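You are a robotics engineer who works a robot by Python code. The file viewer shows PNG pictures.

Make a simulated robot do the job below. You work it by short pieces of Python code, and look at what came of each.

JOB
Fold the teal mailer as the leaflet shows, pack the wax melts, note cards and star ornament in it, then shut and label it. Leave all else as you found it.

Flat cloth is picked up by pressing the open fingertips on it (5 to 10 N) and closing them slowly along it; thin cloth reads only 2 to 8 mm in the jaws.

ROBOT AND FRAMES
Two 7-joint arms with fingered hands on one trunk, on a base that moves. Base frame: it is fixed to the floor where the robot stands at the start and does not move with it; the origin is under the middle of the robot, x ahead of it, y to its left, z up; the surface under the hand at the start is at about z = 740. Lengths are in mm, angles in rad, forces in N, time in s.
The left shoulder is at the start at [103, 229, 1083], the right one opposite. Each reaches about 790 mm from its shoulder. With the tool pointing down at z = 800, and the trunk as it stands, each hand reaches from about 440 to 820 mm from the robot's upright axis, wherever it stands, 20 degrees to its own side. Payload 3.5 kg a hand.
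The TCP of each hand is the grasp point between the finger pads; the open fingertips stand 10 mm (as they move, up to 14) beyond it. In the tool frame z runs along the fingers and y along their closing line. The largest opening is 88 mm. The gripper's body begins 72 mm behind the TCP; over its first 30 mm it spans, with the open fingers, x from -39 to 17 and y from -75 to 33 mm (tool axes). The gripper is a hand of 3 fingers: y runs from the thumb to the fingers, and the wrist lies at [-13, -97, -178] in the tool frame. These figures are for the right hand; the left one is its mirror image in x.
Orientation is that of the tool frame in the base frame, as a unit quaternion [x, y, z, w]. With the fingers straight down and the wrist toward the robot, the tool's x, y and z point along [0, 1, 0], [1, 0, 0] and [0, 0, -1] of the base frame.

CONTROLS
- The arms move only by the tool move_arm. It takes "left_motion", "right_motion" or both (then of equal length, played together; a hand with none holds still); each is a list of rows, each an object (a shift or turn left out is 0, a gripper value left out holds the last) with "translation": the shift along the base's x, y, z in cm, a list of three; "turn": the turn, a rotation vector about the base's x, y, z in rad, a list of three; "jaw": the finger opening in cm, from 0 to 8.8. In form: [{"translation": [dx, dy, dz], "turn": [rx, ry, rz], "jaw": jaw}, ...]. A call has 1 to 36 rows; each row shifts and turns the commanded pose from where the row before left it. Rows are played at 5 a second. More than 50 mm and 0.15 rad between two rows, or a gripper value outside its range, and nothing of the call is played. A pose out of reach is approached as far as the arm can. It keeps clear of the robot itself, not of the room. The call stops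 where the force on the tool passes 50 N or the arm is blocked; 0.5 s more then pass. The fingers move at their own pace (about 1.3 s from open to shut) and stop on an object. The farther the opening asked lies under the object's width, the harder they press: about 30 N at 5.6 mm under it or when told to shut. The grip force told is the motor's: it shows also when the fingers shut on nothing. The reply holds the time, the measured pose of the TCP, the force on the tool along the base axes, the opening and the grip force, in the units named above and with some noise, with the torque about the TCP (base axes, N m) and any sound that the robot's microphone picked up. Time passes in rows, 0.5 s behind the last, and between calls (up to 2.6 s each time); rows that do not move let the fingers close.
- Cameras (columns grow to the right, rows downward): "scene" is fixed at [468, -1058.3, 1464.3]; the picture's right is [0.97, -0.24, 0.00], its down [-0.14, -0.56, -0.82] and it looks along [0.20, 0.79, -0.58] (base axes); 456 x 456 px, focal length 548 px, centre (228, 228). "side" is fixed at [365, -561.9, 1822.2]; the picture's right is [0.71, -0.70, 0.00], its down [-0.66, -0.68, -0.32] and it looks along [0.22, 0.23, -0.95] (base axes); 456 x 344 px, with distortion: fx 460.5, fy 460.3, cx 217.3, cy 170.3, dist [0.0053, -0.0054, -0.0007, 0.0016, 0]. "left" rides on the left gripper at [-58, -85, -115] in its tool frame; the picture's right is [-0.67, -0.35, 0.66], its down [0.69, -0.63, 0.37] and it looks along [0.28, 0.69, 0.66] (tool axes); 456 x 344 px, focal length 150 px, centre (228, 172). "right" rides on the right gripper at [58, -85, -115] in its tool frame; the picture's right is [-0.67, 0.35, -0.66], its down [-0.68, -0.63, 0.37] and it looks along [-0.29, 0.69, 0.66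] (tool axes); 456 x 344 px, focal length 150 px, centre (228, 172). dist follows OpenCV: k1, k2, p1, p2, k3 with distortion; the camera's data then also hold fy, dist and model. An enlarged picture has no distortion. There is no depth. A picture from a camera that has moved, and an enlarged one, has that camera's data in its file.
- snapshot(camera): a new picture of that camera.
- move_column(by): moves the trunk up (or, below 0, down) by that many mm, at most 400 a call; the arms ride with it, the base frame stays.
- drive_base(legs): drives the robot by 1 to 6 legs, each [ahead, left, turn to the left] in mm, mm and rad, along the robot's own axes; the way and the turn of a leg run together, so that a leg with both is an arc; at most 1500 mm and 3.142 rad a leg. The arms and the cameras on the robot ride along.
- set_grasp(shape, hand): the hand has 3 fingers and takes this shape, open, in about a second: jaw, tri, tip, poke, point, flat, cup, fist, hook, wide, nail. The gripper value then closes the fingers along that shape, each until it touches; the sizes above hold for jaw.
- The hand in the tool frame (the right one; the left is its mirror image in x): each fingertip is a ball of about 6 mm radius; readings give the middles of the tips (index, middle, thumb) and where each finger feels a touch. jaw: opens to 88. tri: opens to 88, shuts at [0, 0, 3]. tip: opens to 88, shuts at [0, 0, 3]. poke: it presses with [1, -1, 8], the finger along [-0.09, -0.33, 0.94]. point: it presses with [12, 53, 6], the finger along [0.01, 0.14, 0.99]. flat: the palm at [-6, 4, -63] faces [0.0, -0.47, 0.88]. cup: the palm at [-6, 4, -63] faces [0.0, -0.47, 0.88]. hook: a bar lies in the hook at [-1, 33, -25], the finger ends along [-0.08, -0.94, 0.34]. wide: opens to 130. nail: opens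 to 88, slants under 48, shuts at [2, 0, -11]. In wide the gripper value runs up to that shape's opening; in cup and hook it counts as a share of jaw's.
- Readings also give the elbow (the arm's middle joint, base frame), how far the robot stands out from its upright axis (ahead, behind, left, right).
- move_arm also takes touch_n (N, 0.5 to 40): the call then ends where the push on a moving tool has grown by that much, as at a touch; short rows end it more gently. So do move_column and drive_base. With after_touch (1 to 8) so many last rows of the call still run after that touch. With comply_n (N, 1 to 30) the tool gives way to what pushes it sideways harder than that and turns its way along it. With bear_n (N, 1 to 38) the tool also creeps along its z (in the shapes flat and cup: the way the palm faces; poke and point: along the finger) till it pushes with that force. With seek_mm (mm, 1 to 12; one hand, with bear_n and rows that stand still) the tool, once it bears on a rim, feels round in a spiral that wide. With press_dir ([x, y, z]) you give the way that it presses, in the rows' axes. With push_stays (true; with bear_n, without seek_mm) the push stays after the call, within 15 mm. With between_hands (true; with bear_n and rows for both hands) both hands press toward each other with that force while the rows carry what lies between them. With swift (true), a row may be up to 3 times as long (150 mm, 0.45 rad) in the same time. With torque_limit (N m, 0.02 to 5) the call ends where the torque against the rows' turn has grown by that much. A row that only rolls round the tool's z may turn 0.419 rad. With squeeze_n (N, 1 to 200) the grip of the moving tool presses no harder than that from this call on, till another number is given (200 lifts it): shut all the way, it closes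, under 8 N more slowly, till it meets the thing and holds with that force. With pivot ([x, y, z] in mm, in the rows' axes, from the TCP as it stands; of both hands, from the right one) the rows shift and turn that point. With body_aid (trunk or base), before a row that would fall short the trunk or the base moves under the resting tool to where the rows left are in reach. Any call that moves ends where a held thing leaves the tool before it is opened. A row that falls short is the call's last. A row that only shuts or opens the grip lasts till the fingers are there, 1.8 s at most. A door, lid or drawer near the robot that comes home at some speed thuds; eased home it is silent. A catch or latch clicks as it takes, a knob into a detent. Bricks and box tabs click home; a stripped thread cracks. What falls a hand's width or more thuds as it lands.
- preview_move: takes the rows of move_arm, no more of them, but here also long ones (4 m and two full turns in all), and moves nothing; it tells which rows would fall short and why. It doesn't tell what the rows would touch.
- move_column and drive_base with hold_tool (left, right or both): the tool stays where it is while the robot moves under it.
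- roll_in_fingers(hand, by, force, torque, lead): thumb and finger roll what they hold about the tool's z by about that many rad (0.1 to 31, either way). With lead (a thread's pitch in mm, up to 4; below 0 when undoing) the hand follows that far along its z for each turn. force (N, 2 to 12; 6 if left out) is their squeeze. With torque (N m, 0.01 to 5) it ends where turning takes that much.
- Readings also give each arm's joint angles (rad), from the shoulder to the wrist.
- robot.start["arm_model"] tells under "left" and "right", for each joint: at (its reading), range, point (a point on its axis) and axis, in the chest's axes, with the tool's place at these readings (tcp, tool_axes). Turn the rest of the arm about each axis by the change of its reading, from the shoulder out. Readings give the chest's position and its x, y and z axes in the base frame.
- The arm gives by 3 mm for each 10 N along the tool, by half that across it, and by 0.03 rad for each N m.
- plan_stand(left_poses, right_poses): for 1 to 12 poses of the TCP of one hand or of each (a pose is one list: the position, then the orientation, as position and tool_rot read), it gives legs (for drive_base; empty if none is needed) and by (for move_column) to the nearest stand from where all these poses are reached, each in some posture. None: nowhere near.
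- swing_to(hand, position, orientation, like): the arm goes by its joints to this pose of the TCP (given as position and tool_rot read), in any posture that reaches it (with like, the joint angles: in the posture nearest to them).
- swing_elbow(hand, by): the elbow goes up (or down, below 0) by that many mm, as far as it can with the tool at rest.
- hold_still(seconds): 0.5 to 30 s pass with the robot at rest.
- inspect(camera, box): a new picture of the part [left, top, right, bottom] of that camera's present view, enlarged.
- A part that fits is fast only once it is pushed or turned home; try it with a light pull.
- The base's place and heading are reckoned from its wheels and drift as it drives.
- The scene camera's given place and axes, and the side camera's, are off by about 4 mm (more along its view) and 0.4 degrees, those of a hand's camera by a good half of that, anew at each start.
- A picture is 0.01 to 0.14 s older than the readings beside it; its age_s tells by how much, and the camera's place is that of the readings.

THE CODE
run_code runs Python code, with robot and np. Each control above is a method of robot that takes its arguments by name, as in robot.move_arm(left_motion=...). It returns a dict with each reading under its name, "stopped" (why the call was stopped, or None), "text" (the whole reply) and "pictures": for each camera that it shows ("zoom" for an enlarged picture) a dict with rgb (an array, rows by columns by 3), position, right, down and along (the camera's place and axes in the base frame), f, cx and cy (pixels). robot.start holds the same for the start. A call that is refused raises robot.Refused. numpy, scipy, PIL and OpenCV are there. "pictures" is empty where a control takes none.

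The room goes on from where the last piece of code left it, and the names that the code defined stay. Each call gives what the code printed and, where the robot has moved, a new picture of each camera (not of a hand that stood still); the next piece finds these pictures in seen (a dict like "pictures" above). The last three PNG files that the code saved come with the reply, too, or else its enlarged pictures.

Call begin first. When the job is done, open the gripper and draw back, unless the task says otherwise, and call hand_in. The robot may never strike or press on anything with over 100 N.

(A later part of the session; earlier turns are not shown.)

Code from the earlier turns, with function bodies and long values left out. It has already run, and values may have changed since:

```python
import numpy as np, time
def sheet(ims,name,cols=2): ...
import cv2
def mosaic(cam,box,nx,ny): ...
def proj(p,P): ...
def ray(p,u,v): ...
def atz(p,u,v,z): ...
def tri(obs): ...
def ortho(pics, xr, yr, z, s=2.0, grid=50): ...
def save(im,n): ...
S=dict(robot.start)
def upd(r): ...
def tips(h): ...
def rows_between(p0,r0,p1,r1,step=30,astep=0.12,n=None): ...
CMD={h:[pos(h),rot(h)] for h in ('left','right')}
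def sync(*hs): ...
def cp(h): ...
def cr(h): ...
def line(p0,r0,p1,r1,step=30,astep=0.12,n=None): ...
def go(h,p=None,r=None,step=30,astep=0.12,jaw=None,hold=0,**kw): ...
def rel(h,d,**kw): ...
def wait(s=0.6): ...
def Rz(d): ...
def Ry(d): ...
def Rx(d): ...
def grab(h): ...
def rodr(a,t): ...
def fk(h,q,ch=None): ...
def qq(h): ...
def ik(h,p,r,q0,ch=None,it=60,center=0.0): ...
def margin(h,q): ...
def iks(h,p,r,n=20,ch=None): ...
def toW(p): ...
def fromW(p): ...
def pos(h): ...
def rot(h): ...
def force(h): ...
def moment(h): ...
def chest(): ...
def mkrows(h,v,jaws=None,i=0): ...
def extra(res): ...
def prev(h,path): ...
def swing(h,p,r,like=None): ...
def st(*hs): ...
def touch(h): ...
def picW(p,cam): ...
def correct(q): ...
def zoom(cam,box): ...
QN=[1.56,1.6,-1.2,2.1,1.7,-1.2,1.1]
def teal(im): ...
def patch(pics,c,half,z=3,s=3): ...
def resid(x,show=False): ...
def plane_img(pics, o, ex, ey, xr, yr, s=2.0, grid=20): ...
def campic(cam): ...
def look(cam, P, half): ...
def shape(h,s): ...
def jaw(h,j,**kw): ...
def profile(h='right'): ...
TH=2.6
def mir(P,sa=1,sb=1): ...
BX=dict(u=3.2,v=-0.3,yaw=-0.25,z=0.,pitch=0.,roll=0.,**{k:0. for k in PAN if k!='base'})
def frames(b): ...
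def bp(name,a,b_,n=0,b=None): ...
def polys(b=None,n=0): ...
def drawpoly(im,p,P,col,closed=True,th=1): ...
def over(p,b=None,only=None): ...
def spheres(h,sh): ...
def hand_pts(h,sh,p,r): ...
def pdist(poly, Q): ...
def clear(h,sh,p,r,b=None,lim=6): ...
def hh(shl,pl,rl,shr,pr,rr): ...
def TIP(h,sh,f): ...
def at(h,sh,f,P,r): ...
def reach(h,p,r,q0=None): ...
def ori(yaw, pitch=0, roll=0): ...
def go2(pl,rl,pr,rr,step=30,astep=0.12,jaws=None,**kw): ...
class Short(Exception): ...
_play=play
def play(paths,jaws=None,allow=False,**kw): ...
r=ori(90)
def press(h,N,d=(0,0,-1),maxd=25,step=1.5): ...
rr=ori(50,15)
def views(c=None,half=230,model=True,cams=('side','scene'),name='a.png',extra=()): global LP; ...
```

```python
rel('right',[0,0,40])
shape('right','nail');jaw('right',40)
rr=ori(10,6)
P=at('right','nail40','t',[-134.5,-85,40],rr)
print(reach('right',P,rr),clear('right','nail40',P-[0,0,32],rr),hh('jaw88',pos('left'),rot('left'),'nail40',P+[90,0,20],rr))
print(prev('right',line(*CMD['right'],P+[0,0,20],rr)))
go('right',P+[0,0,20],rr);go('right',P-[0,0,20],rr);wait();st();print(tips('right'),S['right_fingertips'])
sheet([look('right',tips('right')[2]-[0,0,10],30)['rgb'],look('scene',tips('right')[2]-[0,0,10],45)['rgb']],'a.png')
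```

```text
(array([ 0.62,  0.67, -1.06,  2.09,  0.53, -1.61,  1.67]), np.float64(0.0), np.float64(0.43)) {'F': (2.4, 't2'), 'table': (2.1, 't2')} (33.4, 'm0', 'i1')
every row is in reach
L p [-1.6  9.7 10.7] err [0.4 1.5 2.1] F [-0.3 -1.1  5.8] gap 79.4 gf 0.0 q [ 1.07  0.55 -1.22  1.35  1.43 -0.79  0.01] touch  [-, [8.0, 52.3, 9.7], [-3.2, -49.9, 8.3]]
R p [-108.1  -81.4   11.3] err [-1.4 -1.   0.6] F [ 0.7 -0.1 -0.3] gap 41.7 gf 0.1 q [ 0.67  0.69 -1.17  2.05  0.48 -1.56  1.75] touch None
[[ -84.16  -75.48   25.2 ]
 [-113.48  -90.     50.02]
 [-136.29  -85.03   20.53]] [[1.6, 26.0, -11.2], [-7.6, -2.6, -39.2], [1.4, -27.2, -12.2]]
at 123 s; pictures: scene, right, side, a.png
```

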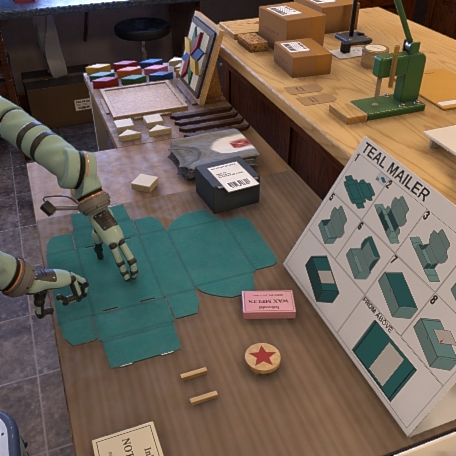

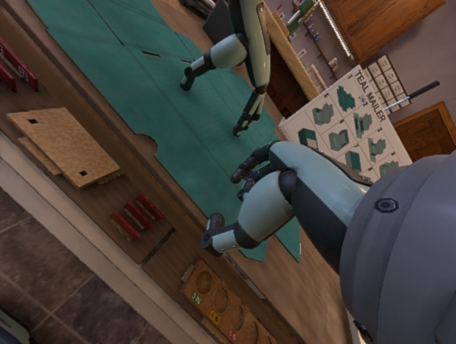

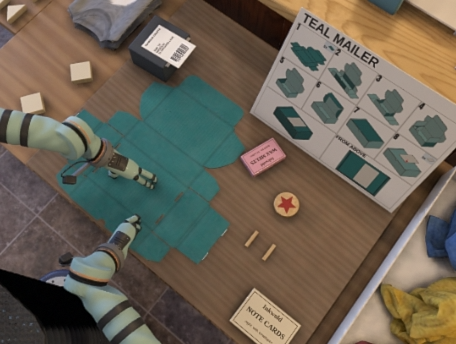

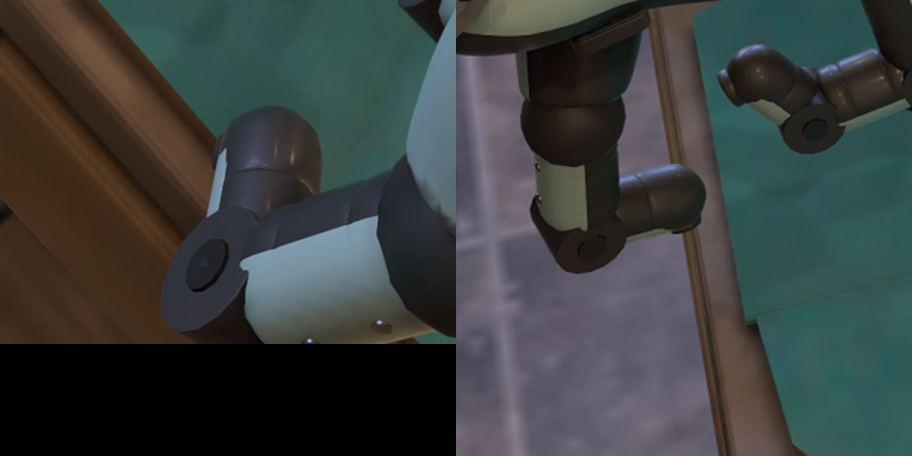

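```python
press('right',2,maxd=17,step=1.2);st('right');print(tips('right')[2])
for k in range(4):
    res=rel('right',[3,0,0],step=1,touch_n=4,quiet=True);wait(.5);print(tips('right')[2],force('right'),touch('right'),res['stopped'])
    if res['stopped']: break
sheet([look('right',tips('right')[2],30)['rgb'],look('scene',tips('right')[2],45)['rgb']],'a.png')
```

```text
press right 2.1
R p [-107.4  -80.7   -3. ] err [-0.1  0.4  0.1] F [ 0.4 -0.   1.4] gap 41.6 gf 0.1 q [ 0.65  0.68 -1.18  2.01  0.44 -1.52  1.75] touch  [-, -, [-2.1, -23.6, -5.0]]
[-134.95  -84.41    6.12]
[-131.81  -81.97    6.83] [-0.64 -0.33  1.6 ]  [-, -, [0.4, -28.9, -4.6]] None
[-129.67  -84.37    6.79] [-0.96 -1.3   0.3 ]  [-, -, [-0.8, -23.1, -6.1]] None
[-126.58  -81.65    5.73] [-0.43 -0.25  1.7 ]  [-, -, [0.6, -23.7, -5.3]] None
[-123.92  -85.05    7.69] [-0.68  0.18 -0.3 ]  [-, -, [-2.3, -23.1, -5.5]] None
at 138 s; pictures: scene, right, side, a.png
```

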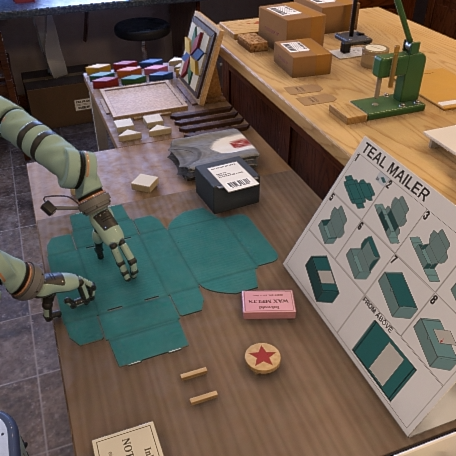

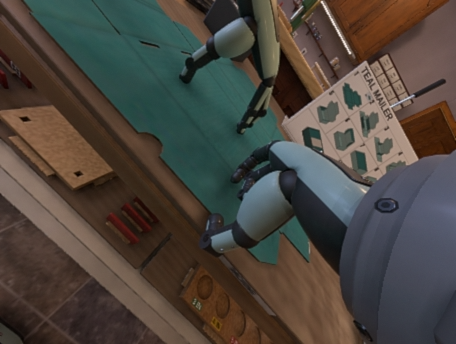

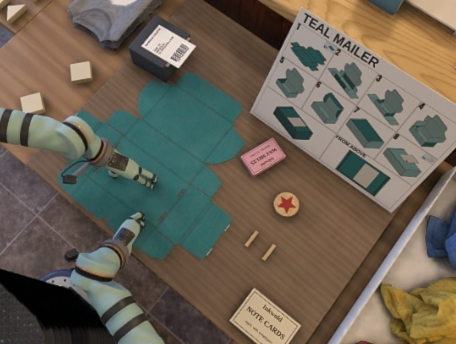

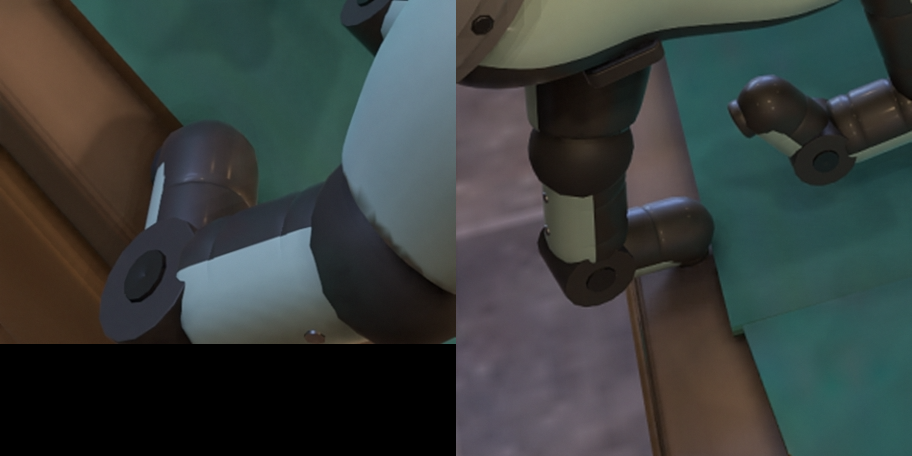

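```python
from scipy.optimize import minimize
def tealm(im):
    f=cv2.GaussianBlur(im,(0,0),0.7).astype(np.float32);return np.clip(((f[...,1]-f[...,0])/(f[...,1]+f[...,0]+6)-0.17)/0.1+0.5,0,1)
def rmask(p,b):
    h,w=p['rgb'].shape[:2];M=np.zeros((h,w),np.uint8)
    for n in (TH/2,):
      for k,P in polys(b,n).items():
        d=(P-p['position'])@p['along']
        if d.min()<10:
            Q=[]
            for i in range(len(P)):
                j=(i+1)%len(P)
                if d[i]>=10: Q.append(P[i])
                if (d[i]>=10)!=(d[j]>=10): Q.append(P[i]+(P[j]-P[i])*(10-d[i])/(d[j]-d[i]))
            if len(Q)<3: continue
            P=np.array(Q)
        cv2.fillPoly(M,[np.clip((proj(p,P)-0.5)*16,-1e6,1e6).astype(np.int32)],255,cv2.LINE_AA,4)
    return M.astype(np.float32)/255
def fit(keys,pics,b=None,steps=(8,4,2,1,0.5,0.25),apply=True):
    b=dict(b or BX);Ts=[tealm(p['rgb']) for p in pics]
    Wt=[(0.5-T)*((np.linalg.norm(p['position'])/p['f'])**0) for T,p in zip(Ts,pics)]
    def cost(b): return sum((rmask(p,b)*W).sum() for p,W in zip(pics,Wt))
    c=cost(b)
    for s in steps:
        for it in range(12):
            imp=False
            for k in keys:
                sc=0.3 if k in('yaw','pitch','roll') else 1
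                for sg in(1,-1):
                    b2=dict(b);b2[k]+=sg*s*sc;c2=cost(b2)
                    if c2<c-0.01: b,c,imp=b2,c2,True;break
            if not imp: break
    print({k:round(b[k],1) for k in keys})
    if apply: BX.update(b)
    return b
def shot(c=None,half=230,cams=('side','scene')):
    global LP
    c=[BX['u']+20,BX['v'],30] if c is None else c
    LP={k:look(k,c,half) for k in cams};return list(LP.values())
def show(model=True,name='a.png',cols=2): sheet([over(p) if model else p['rgb'] for p in LP.values()],name,cols)
rel('right',[-6,0,0],step=3);rel('right',[0,0,50]);rel('left',[0,0,30])
t0=time.time();fit(['u','v','yaw'],shot([80,0,0],280));print(time.time()-t0);show()
```

```text
{'u': 7.2, 'v': -0.3, 'yaw': 2.1}
4.701486825942993
at 143 s; pictures: scene, right, left, side, a.png
```

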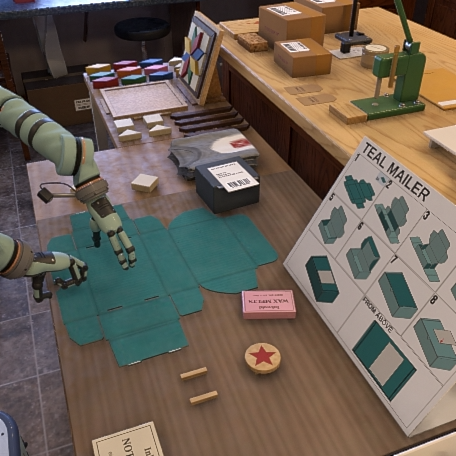

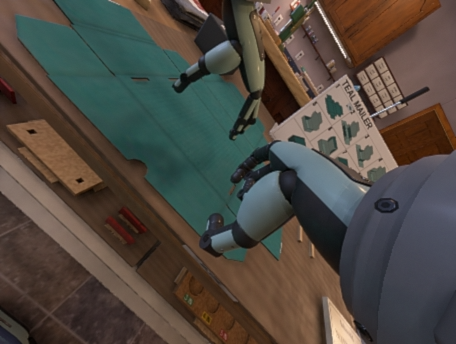

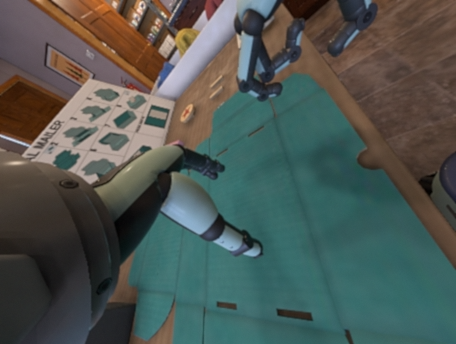

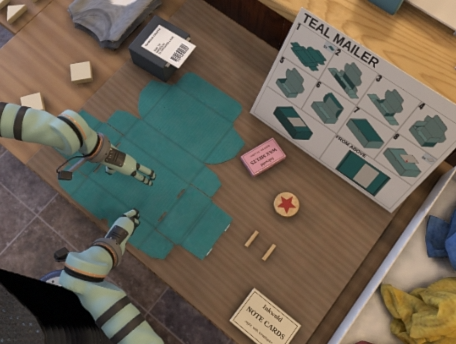

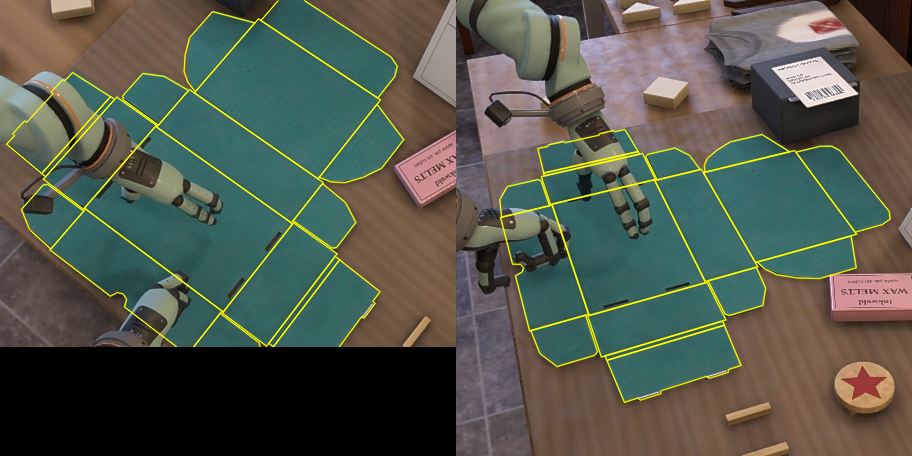

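```python
shape('left','tip');wait();print(S['left_fingertips'])
go('left',[10,0,25],ori(-75,1));press('left',4);st('left');print(tips('left'),S['left_fingertips'])
rel('left',[-12,0,0],step=2);wait();st('left');print(tips('left'),S['left_fingertips'])
fit(['u','v','yaw'],shot([80,0,0],280));show()
```

```text
[[0.3, 48.5, 2.0], [7.2, -2.9, -39.6], [0.2, -50.2, 1.2]]
press left 3.9
L p [10.5  0.6 11. ] err [-1.1 -1.2  0.8] F [0.6 0.7 4.2] gap 76.3 gf 0.0 q [ 1.1   0.47 -1.17  1.17  1.71 -0.88 -0.38] touch  [-, -, [-3.8, -51.1, 7.0]]
[[ 23.19 -46.27   9.72]
 [ 16.49   5.75  50.58]
 [ -0.8   45.24   9.52]] [[0.3, 48.5, 2.0], [7.2, -2.9, -39.6], [0.4, -46.1, 0.8]]
L p [-1.  -0.2 10.3] err [-0.7 -1.9  0.1] F [ 1.4 -0.2  4.2] gap 75.8 gf 0.1 q [ 1.09  0.49 -1.19  1.24  1.66 -0.86 -0.32] touch  [-, -, [-2.6, -50.3, 7.0]]
[[ 11.61 -47.03   9.04]
 [  4.84   4.98  49.89]
 [-13.44  44.3    8.49]] [[0.3, 48.5, 2.0], [7.2, -2.9, -39.6], [-0.7, -46.2, 1.1]]
{'u': 7.2, 'v': -0.3, 'yaw': 2.1}
at 157 s; pictures: scene, left, side, a.png
```

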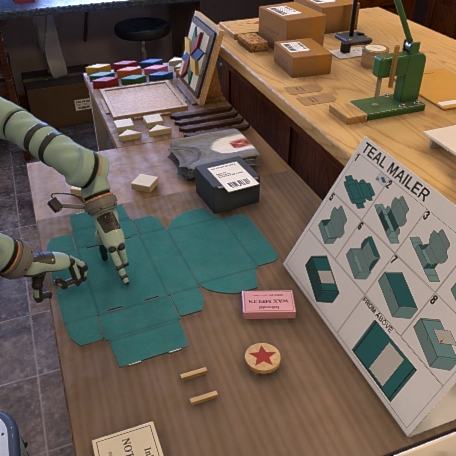

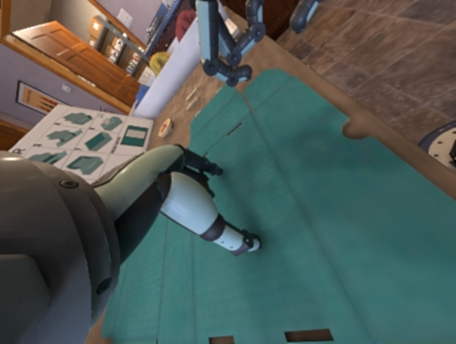

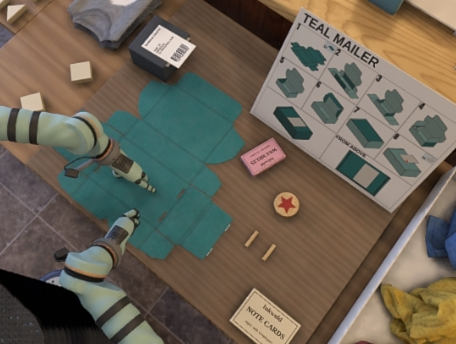

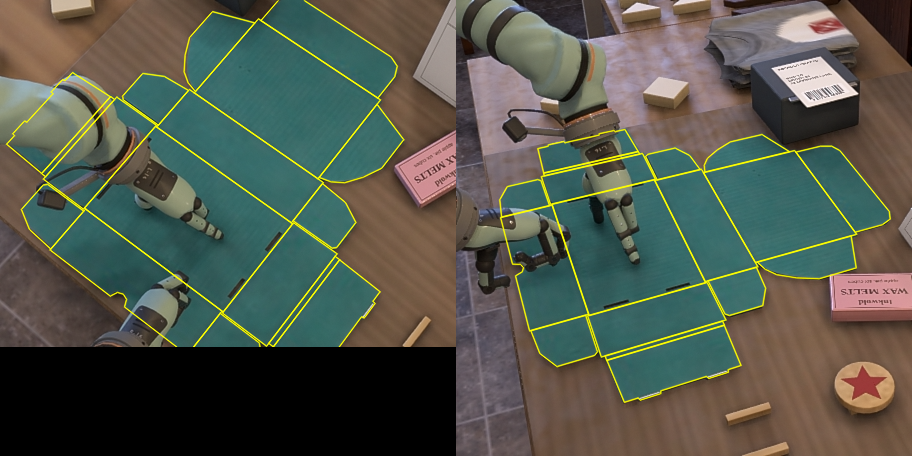

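```python
rel('left',[0,0,45]);go('right',at('right','nail40','t',[-150,-150,70],cr('right')))
shape('left','flat');wait();print(S['left_fingertips'])
def level(h,sh,yaw,pitch,f1='i',f2='m'):
    from scipy.optimize import brentq
    g=lambda ro:(ori(yaw,pitch,ro).apply(TIP(h,sh,f1)-TIP(h,sh,f2)))[2]
    return ori(yaw,pitch,brentq(g,-60,60))
rl=level('left','flat',-50,0);print(rl.apply([0,0,1]))
P=at('left','flat','m',[25,-5,30],rl);print(reach('left',P,rl),clear('left','flat',P-[0,0,21],rl,lim=20))
go('left',P,rl);go('left',P-[0,0,12]);press('left',4);st('left');print(tips('left'),S['left_fingertips'])
rel('left',[-12,0,0],step=2);wait();st('left');print(tips('left'),S['left_fingertips'])
fit(['u','v','yaw'],shot([80,0,0],280));show()
```

```text
[[-9.7, 82.1, -21.4], [9.4, 88.1, -17.6], [-34.5, 48.1, -38.7]]
[ 0.04  0.04 -1.  ]
(array([ 0.96,  0.7 , -1.22,  1.68,  0.97, -0.91,  0.66]), np.float64(0.0), np.float64(0.83)) {'base': (0.4, 'i2'), 'table': (3.0, 'i2')}
press left 4.4
L p [-37.1  57.5 -11. ] err [ 1.  -0.9  1.6] F [-0.7  0.3  4.7] gap 80.6 gf 0.0 q [ 0.89  0.67 -1.19  1.63  0.91 -0.87  0.61] touch  [-, [8.5, 90.5, -12.9], -]
[[  6.17 -11.15   9.61]
 [ 26.99  -5.93   6.85]
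 [-34.34  -2.59  26.15]] [[-10.0, 80.6, -20.5], [9.1, 90.0, -16.6], [-34.5, 48.1, -38.7]]
L p [-48.8  55.9 -11. ] err [ 1.3 -2.6  1.6] F [ 2.2 -0.8  5.2] gap 80.6 gf 0.1 q [ 0.87  0.68 -1.18  1.68  0.88 -0.9   0.65] touch  [-, [8.7, 89.0, -13.4], -]
[[ -5.23 -12.59   9.73]
 [ 15.34  -6.58   7.14]
 [-45.75  -4.13  26.3 ]] [[-10.0, 80.6, -20.5], [9.4, 89.3, -16.8], [-34.5, 48.1, -38.7]]
{'u': 7.7, 'v': -0.3, 'yaw': 1.4}
at 173 s; pictures: scene, right, left, side, a.png
```

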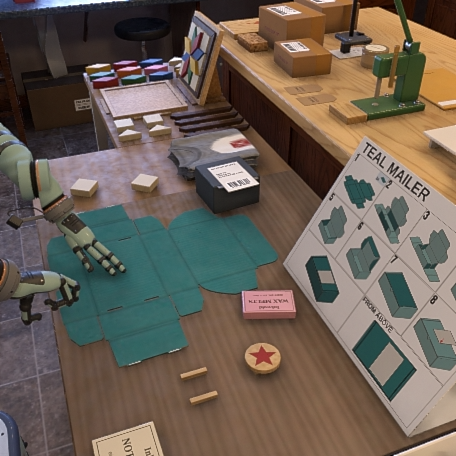

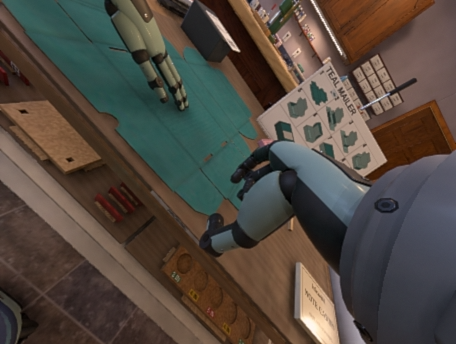

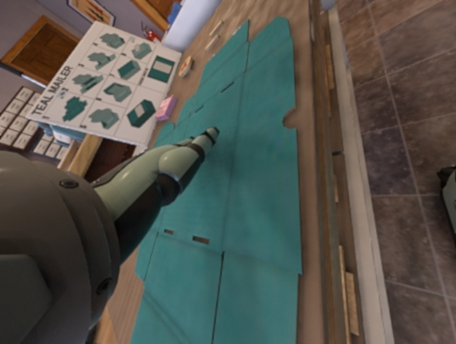

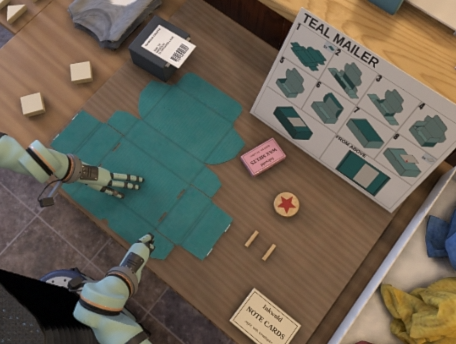

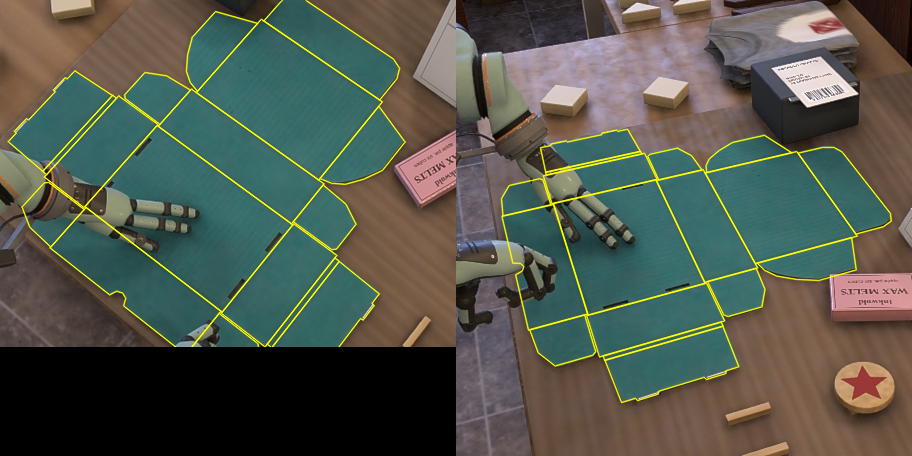

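```python
rel('left',[0,0,-2.5]);wait(1.5);st('left')
for k in range(3):
    rel('left',[-4,0,0],step=1);wait(1.0);print(force('left'),tips('left')[:2].ravel(),touch('left'))
fit(['u','v','yaw'],shot([80,0,0],280),steps=(4,1,0.3))
rel('left',[0,0,10]);wait(1.5);print(force('left'))
sheet([look('side',[0,240,0],70)['rgb'],look('scene',[0,240,0],70)['rgb']],'a.png')
```

```text
L p [-48.9  55.7 -11.4] err [ 1.2 -2.8  3.7] F [2.4 0.9 6.7] gap 80.6 gf 0.0 q [ 0.86  0.68 -1.18  1.68  0.87 -0.89  0.65] touch  [-, [9.3, 88.9, -12.9], -]
[2.18 1.46 7.4 ] [ -9.43 -12.59   9.59   9.76  -6.79   7.21]  [-, [9.1, 88.6, -13.8], -]
[ 1.62 -0.79  8.4 ] [-14.01 -11.39   9.65   6.49  -4.91   6.69]  [-, [8.0, 89.2, -13.0], -]
[ 2.86 -0.54  7.7 ] [-18.27 -11.65   8.34   2.38  -5.47   6.25]  [-, [8.7, 89.4, -12.5], -]
{'u': 4.4, 'v': -0.3, 'yaw': 1.4}
[-0.39  0.15  0.3 ]
at 184 s; pictures: scene, left, side, a.png
```

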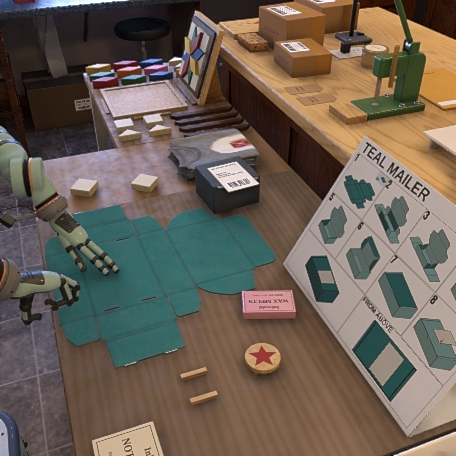

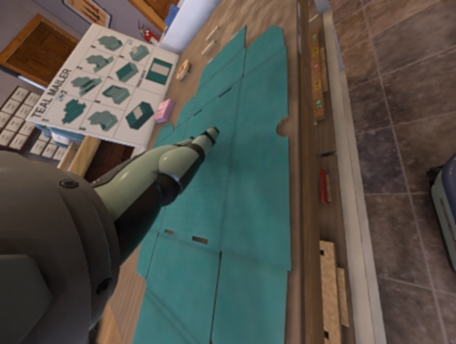

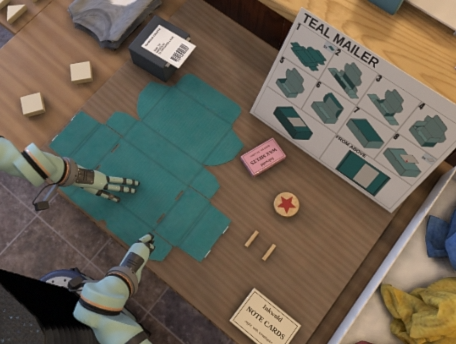

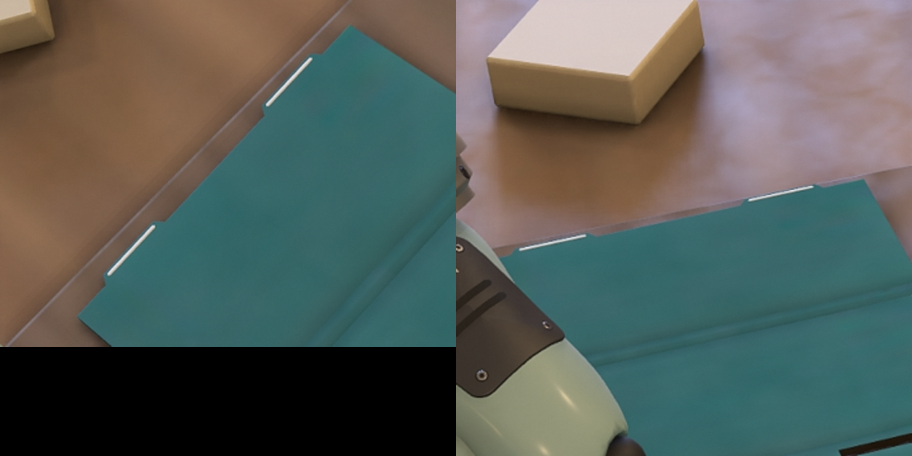

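```python
rl=level('left','flat',-75,-8)
P=at('left','flat','m',[25,-30,22],rl);go('left',P,rl);press('left',12);st('left')
rr=ori(5,13)
P=at('right','nail40','t',[-135,-30,20],rr);print(hh('flat',pos('left'),rot('left'),'nail40',P,rr),reach('right',P,rr))
go('right',P+[0,0,20],rr);go('right',P);press('right',1.5,maxd=17,step=1.2);st('right');print(tips('right')[2])
rel('right',[0,0,0.6]);wait(1);f0=force('right')
for k in range(6):
    res=rel('right',[2,0,0],step=1);wait(1);print(tips('right')[2],force('right')-f0,touch('right'))
    if (force('right')-f0)[0]<-2.2: break
sheet([look('right',tips('right')[2],30)['rgb'],look('scene',tips('right')[2],45)['rgb']],'a.png')
```

```text
press left 11.6
L p [-4.8 51.1 -2.7] err [ 0.3 -2.1  2.8] F [-1.1  0.3 11. ] gap 0.0 gf 0.1 q [ 1.11  0.61 -1.31  1.39  1.43 -0.83 -0.12] touch  [[-10.6, 82.1, -15.9], [7.3, 90.3, -13.4], -]
(36.0, 't2', 'i1') (array([ 0.59,  0.46, -1.15,  1.94,  0.27, -1.69,  1.82]), np.float64(0.0), np.float64(0.57))
press right 1.7
R p [-108.2  -27.2    0.9] err [-1.2  0.  -0.3] F [-0.2 -1.   1. ] gap 40.8 gf 0.0 q [ 0.63  0.48 -1.22  1.92  0.27 -1.68  1.9 ] touch  [-, -, [-3.6, -25.5, -5.4]]
[-137.23  -28.23    5.2 ]
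[-134.25  -29.49    5.7 ] [0.9 0.8 0.2]  [-, -, [0.3, -26.9, -5.3]]
[-132.98  -27.42    6.11] [ 0.25 -0.43  1.1 ]  [-, -, [-1.8, -29.4, -5.4]]
[-129.52  -25.64    6.47] [ 0.25 -1.34  3.7 ]  [-, -, [-0.3, -29.1, -6.1]]
[-130.18  -27.34    6.09] [-2.49  1.1   2.3 ]  [-, -, [-0.9, -26.8, -5.0]]
at 211 s; pictures: scene, right, left, side, a.png
```

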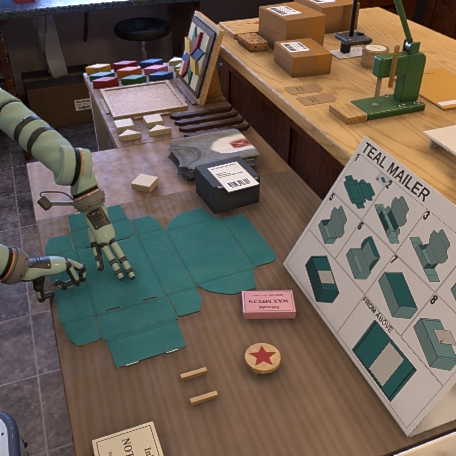

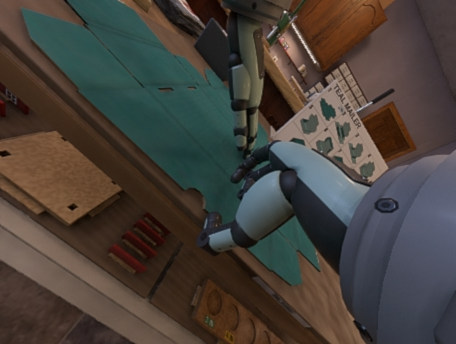

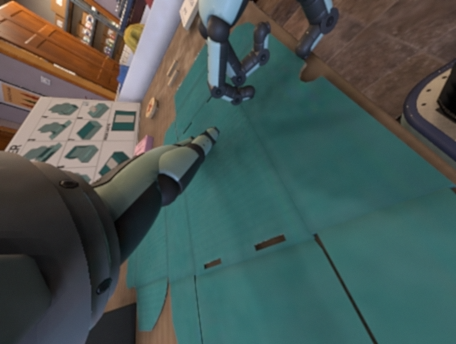

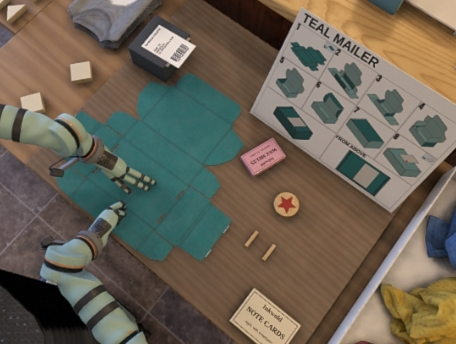

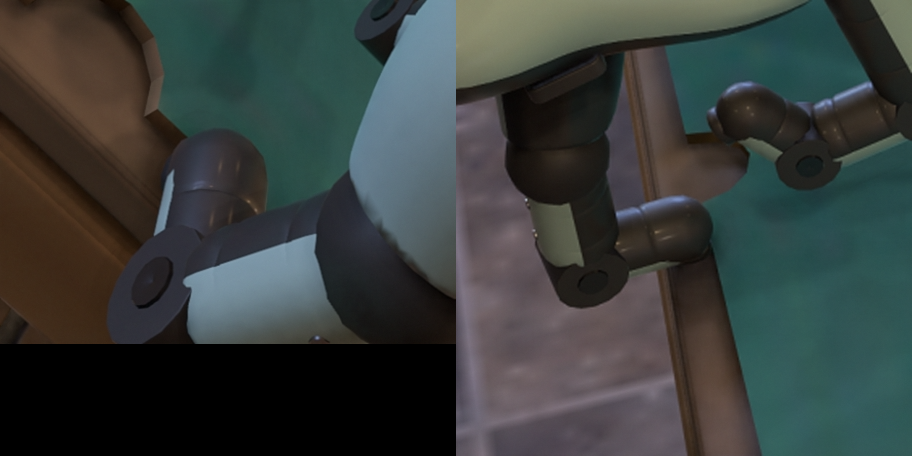

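```python
ims=[]
for d in ([0.7,0,3],[0.7,0,3],[0.7,0,3],[1.5,0,4]):
    rel('right',d,step=1);wait(.7);print(tips('right')[2],force('right')-f0,touch('right'));ims.append(look('right',tips('right')[2],35)['rgb'])
sheet(ims,'a.png')
```

```text
[-128.88  -27.63   11.4 ] [-0.23 -1.08  0.1 ]  [-, -, [0.4, -23.5, -5.1]]
[-128.98  -29.93   12.1 ] [-0.62 -0.13 -0.1 ] None
[-125.64  -28.91   16.8 ] [ 0.19 -0.12 -0.5 ] None
[-123.83  -28.93   21.2 ] [-0.52 -0.14 -0.6 ] None
at 219 s; pictures: scene, right, side, a.png
```

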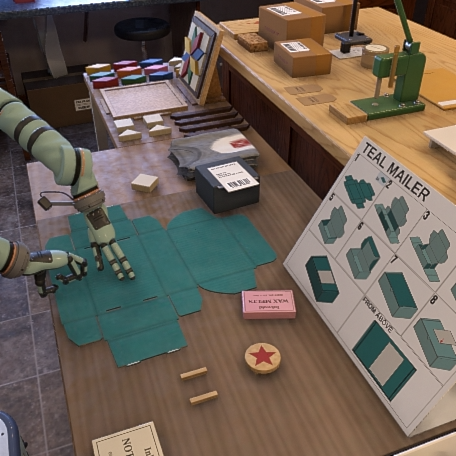

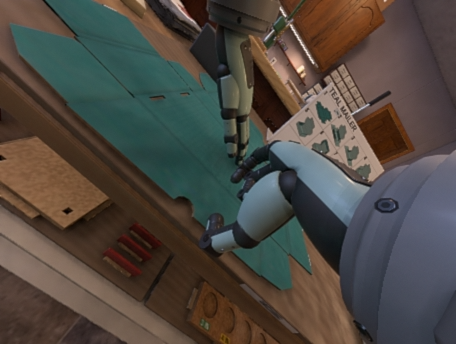

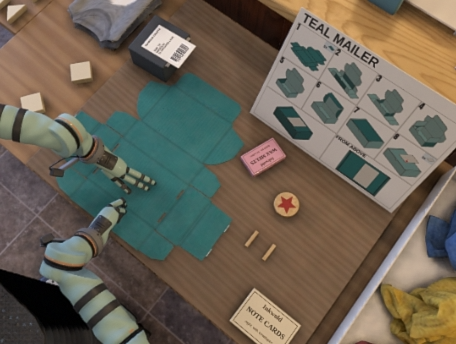

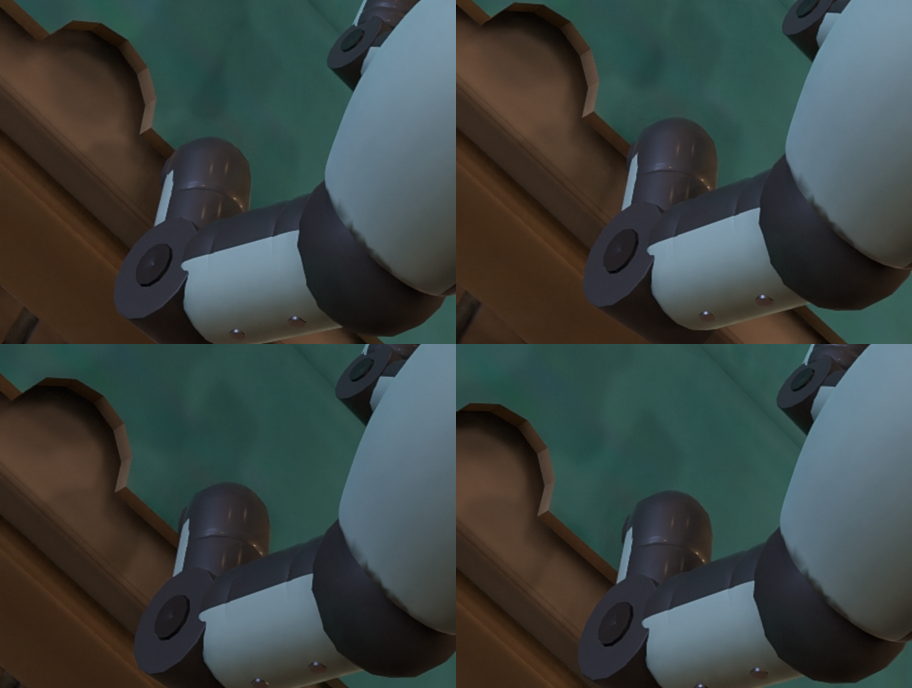

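```python
rel('right',[-10,0,50]);rel('left',[0,0,60])
shape('right','poke');shape('left','poke')
fit(['u','v','yaw'],shot([80,0,0],280),steps=(2,1,0.3))
rl=ori(-15,0);rr=ori(15,0)
PL=at('left','poke','i',bp('IL',76,205)*[1,1,0]+[0,0,22],rl);PR=at('right','poke','i',bp('IR',76,-205)*[1,1,0]+[0,0,22],rr)
print(PL,PR,reach('left',PL,rl),reach('right',PR,rr))
go2(PL+[0,0,60],rl,PR+[0,0,60],rr);go2(PL,rl,PR,rr)
press('left',1.2,maxd=20);press('right',1.2,maxd=20);st();print(tips('left')[0],tips('right')[0])
shot([60,0,0],290);show(False)
```

```text
{'u': 4.4, 'v': 0.7, 'yaw': 2.0}
[ 73.72 210.16  25.  ] [  88.03 -203.45   25.  ] (array([ 0.97,  0.84, -1.1 ,  1.39,  1.01, -0.88,  0.92]), np.float64(0.0), np.float64(1.12)) (array([ 1.02,  0.81, -1.15,  1.31,  1.06, -0.83,  0.87]), np.float64(0.0), np.float64(1.2))
no touch
press right 1.0
L p [ 73.4 207.5   9.9] err [-0.3 -2.7  4.9] F [0.1 0.7 1. ] gap 0.0 gf 0.2 q [ 0.95  0.83 -1.13  1.4   0.91 -0.83  0.98] touch None
R p [  87.4 -203.3    9.8] err [0. 0. 0.] F [ 0.8  0.1 -0.2] gap 0.1 gf 0.0 q [ 0.93  0.77 -1.02  1.3   1.   -0.87  0.81] touch None
[ 72.95 205.42   7.48] [  86.68 -200.69    6.39]
at 234 s; pictures: scene, right, left, side, a.png
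```

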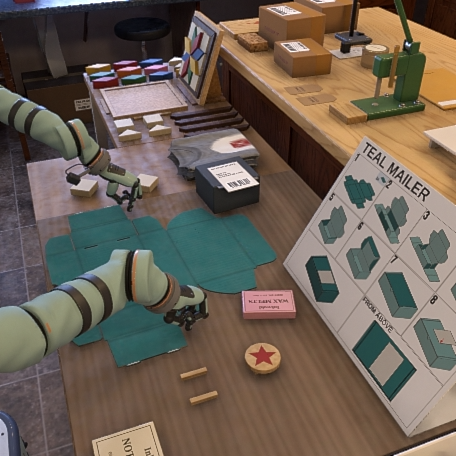

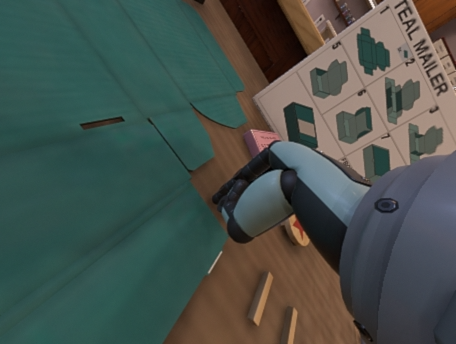

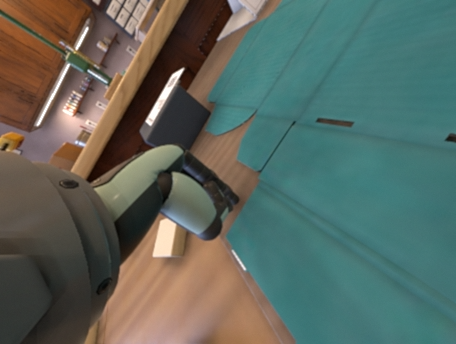

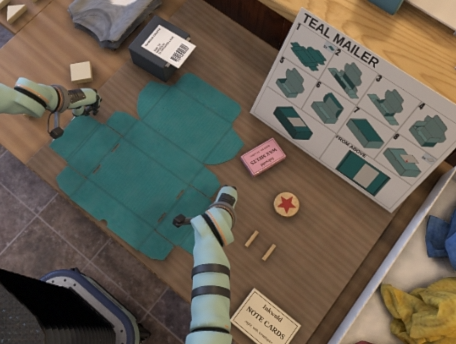

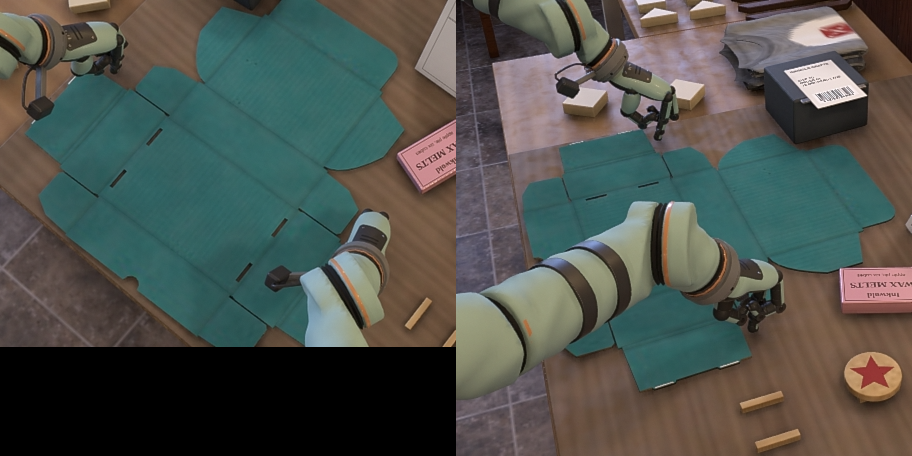

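```python
def settle(*hs,t=0.6):
    wait(t);sync(*hs)
def goto(h,p=None,r=None,**kw):
    p=cp(h) if p is None else np.array(p,float); r=cr(h) if r is None else r
    go(h,p,r,**kw);settle(h)
    if np.linalg.norm(pos(h)-p)>1.0 or (rot(h)*r.inv()).magnitude()>0.012: go(h,p,r)
    else: CMD[h]=[pos(h),rot(h)]
settle()
go2([43,207,9.0],None,[43,-204,9.3],None,step=3);wait();st()
go2(cp('left')+[4,0,60],None,cp('right')+[4,0,60],None);settle()
BX['u']=-25;BX['yaw']=0
fit(['u','v','yaw'],shot([60,0,0],290),steps=(4,2,1,0.3));show()
```

```text
L p [ 42.9 206.5   9.5] err [-0.1 -0.5  0.5] F [ 1.4 -1.4  3.8] gap 0.0 gf 0.1 q [ 0.88  0.88 -1.1   1.54  0.84 -0.89  1.08] touch  [[-4.8, 3.5, 8.7], -, -]
R p [  43.5 -204.    10.4] err [0.5 0.  1.1] F [-0.7  0.4  0.2] gap 0.1 gf 0.0 q [ 0.83  0.85 -1.    1.52  0.91 -0.95  0.97] touch  [[1.7, -1.5, 6.8], -, -]
{'u': -22.7, 'v': 2.7, 'yaw': 0}
at 240 s; pictures: scene, right, left, side, a.png
```

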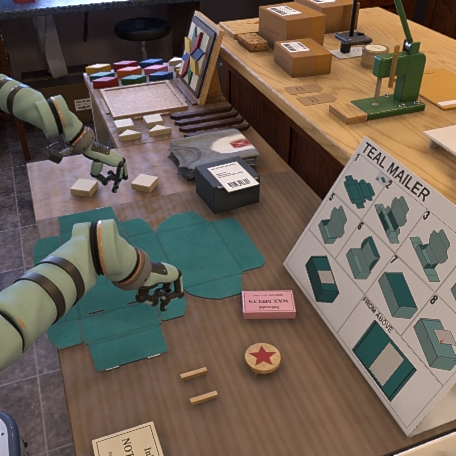

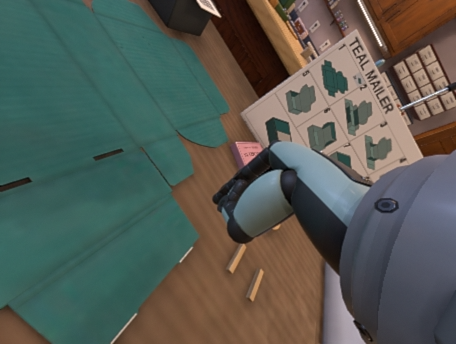

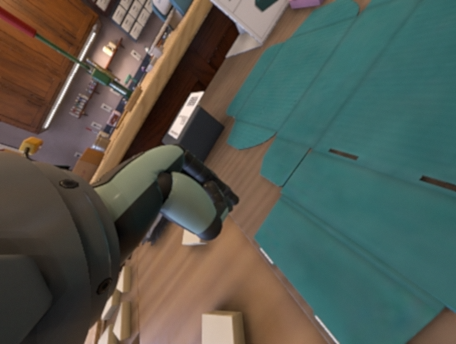

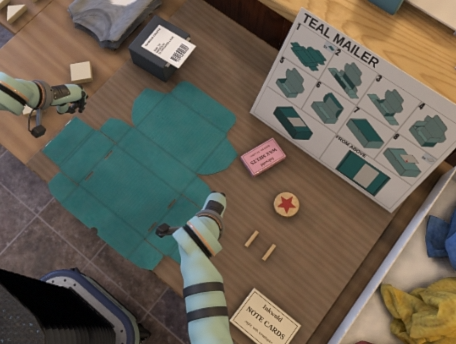

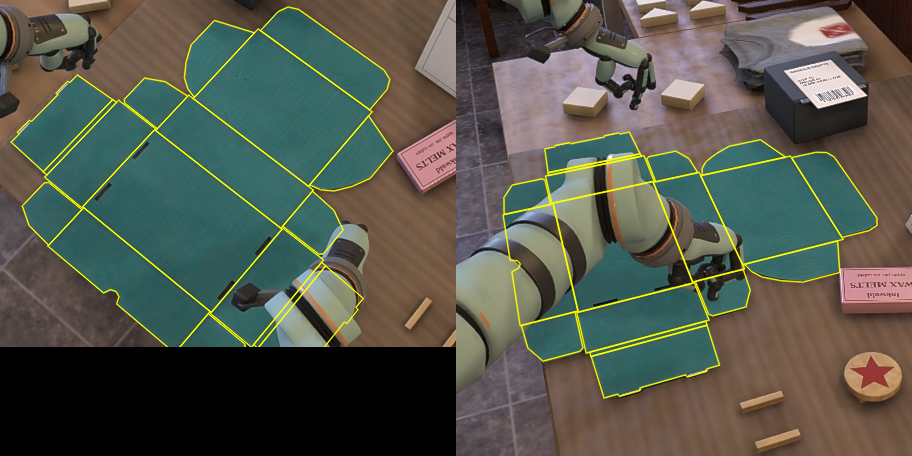

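```python
def B_(**kw): return dict(BX,**kw)
def chk(h,sh,path,bs=None,lim=4,every=1,q0=None):
    q=qq(h) if q0 is None else q0
    for k,(p,r) in enumerate(path):
        q,e=ik(h,np.array(p,float),r,q,center=0.2,it=30)
        if k%every==0 or k==len(path)-1: print(k,np.round(p),'ik',round(e,1),round(margin(h,q),2),clear(h,sh,p,r,None if bs is None else bs[k],lim))
    return q
rl=level('left','flat',-80,-12);PL=at('left','flat','m',bp('base',35,-20,6),rl)
print(clear('left','flat',PL,rl,B_(F=120),lim=25),reach('left',PL,rl))
rr=ori(50,15)
ths=[-12,-6,0,8,16,24,32,40,50,60,70,80,90,100,110,120]
def fpath(ths): return [(at('right','flat','m',bp('F',-66.7-np.interp(t,[0,25],[59,52]),-25,-8,B_(F=t)),rr),rr) for t in ths]
path=fpath(ths);chk('right','flat',path,[B_(F=max(t,0)) for t in ths],q0=QN)
print(hh('flat',PL,rl,'flat',*path[-1]))
```

```text
{'base': (-1.3, 'i2'), 'F': (4.1, 't1'), 'B': (25.0, 'm2'), 'table': (1.3, 'i2')} (array([ 1.15,  0.64, -1.35,  1.44,  1.45, -0.94, -0.12]), np.float64(0.0), np.float64(1.04))
0 [-204.  -79.  -57.] ik 0.0 0.52 {'F': (0.7, 'm1')}
1 [-206.  -79.  -51.] ik 0.0 0.5 {'F': (-2.1, 'm1')}
2 [-207.  -79.  -45.] ik 0.0 0.47 {'F': (-5.3, 'm1')}
3 [-206.  -79.  -37.] ik 0.0 0.45 {'F': (-5.8, 'm1')}
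4 [-203.  -79.  -30.] ik 0.0 0.43 {'F': (-5.1, 'm1')}
5 [-199.  -79.  -23.] ik 0.0 0.41 {'F': (-4.7, 'm1')}
6 [-197.  -79.  -16.] ik 0.0 0.39 {'F': (-2.9, 'm1')}
7 [-193.  -79.  -10.] ik 0.0 0.38 {'F': (-1.1, 'm1')}
8 [-188.  -79.   -2.] ik 0.0 0.37 {'F': (0.7, 'm2')}
9 [-181.  -79.    4.] ik 0.0 0.36 {'F': (0.7, 'm2')}
10 [-174.  -79.    9.] ik 0.0 0.37 {'F': (0.7, 'm2')}
11 [-165.  -79.   13.] ik 0.0 0.38 {'F': (0.7, 'm2')}
12 [-156.  -79.   15.] ik 0.0 0.39 {'F': (0.7, 'm2')}
13 [-147.  -79.   16.] ik 0.0 0.42 {'F': (0.7, 'm2')}
14 [-138.  -79.   15.] ik 0.0 0.44 {'F': (0.7, 'm2')}
15 [-129.  -79.   12.] ik 0.0 0.48 {'F': (0.7, 'm2')}
(34.4, 't2', 'm2')
at 240 s; pictures: none, as the robot has not moved
```

```python
shape('left','flat');shape('right','flat')
rl=level('left','flat',-88,-12);PL=at('left','flat','m',bp('base',40,-20,6),rl)
rr=ori(50,24);path=fpath(ths)
chk('right','flat',path,[B_(F=max(t,0)) for t in ths],q0=QN,every=3)
P0=path[0][0]+[-25,-10,0]
go2(PL+[0,0,60],rl,P0+[0,-30,110],rr)
goto('left',PL+[0,0,12]);press('left',10)
goto('right',P0);go('right',path[0][0],step=5);wait();st();print(tips('right'))
shot([-100,-20,0],130,('side','scene','left','right'));show(False)
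```

```text
0 [-200.  -73.  -69.] ik 0.0 0.65 {}
3 [-201.  -73.  -49.] ik 0.0 0.56 {'F': (-4.0, 'm1')}
6 [-192.  -73.  -28.] ik 0.0 0.5 {'F': (-0.6, 'm1')}
9 [-177.  -73.   -8.] ik 0.0 0.46 {'F': (0.7, 'm2')}
12 [-152.  -73.    3.] ik 0.0 0.48 {'F': (0.7, 'm2')}
15 [-125.  -73.   -0.] ik 0.0 0.56 {'F': (0.7, 'm2')}
press left 9.6
L p [ 3.  70.6  4.3] err [-1.1  0.2  3.6] F [0.3 0.3 8.4] gap 80.6 gf 0.2 q [ 1.13  0.62 -1.29  1.33  1.62 -0.94 -0.45] touch  [-, [9.1, 89.2, -13.7], -]
R p [-198.7  -72.1  -70.1] err [ 1.3  1.1 -0.8] F [-0.3  0.  -0.2] gap 0.1 gf 0.0 q [ 0.15  0.74 -0.98  1.87 -0.09 -0.27  0.7 ] touch None
[[-164.25  -16.16  -21.07]
 [-143.29  -20.43  -18.41]
 [-207.18  -29.26  -15.22]]
at 260 s; pictures: scene, right, left, side, a.png
```

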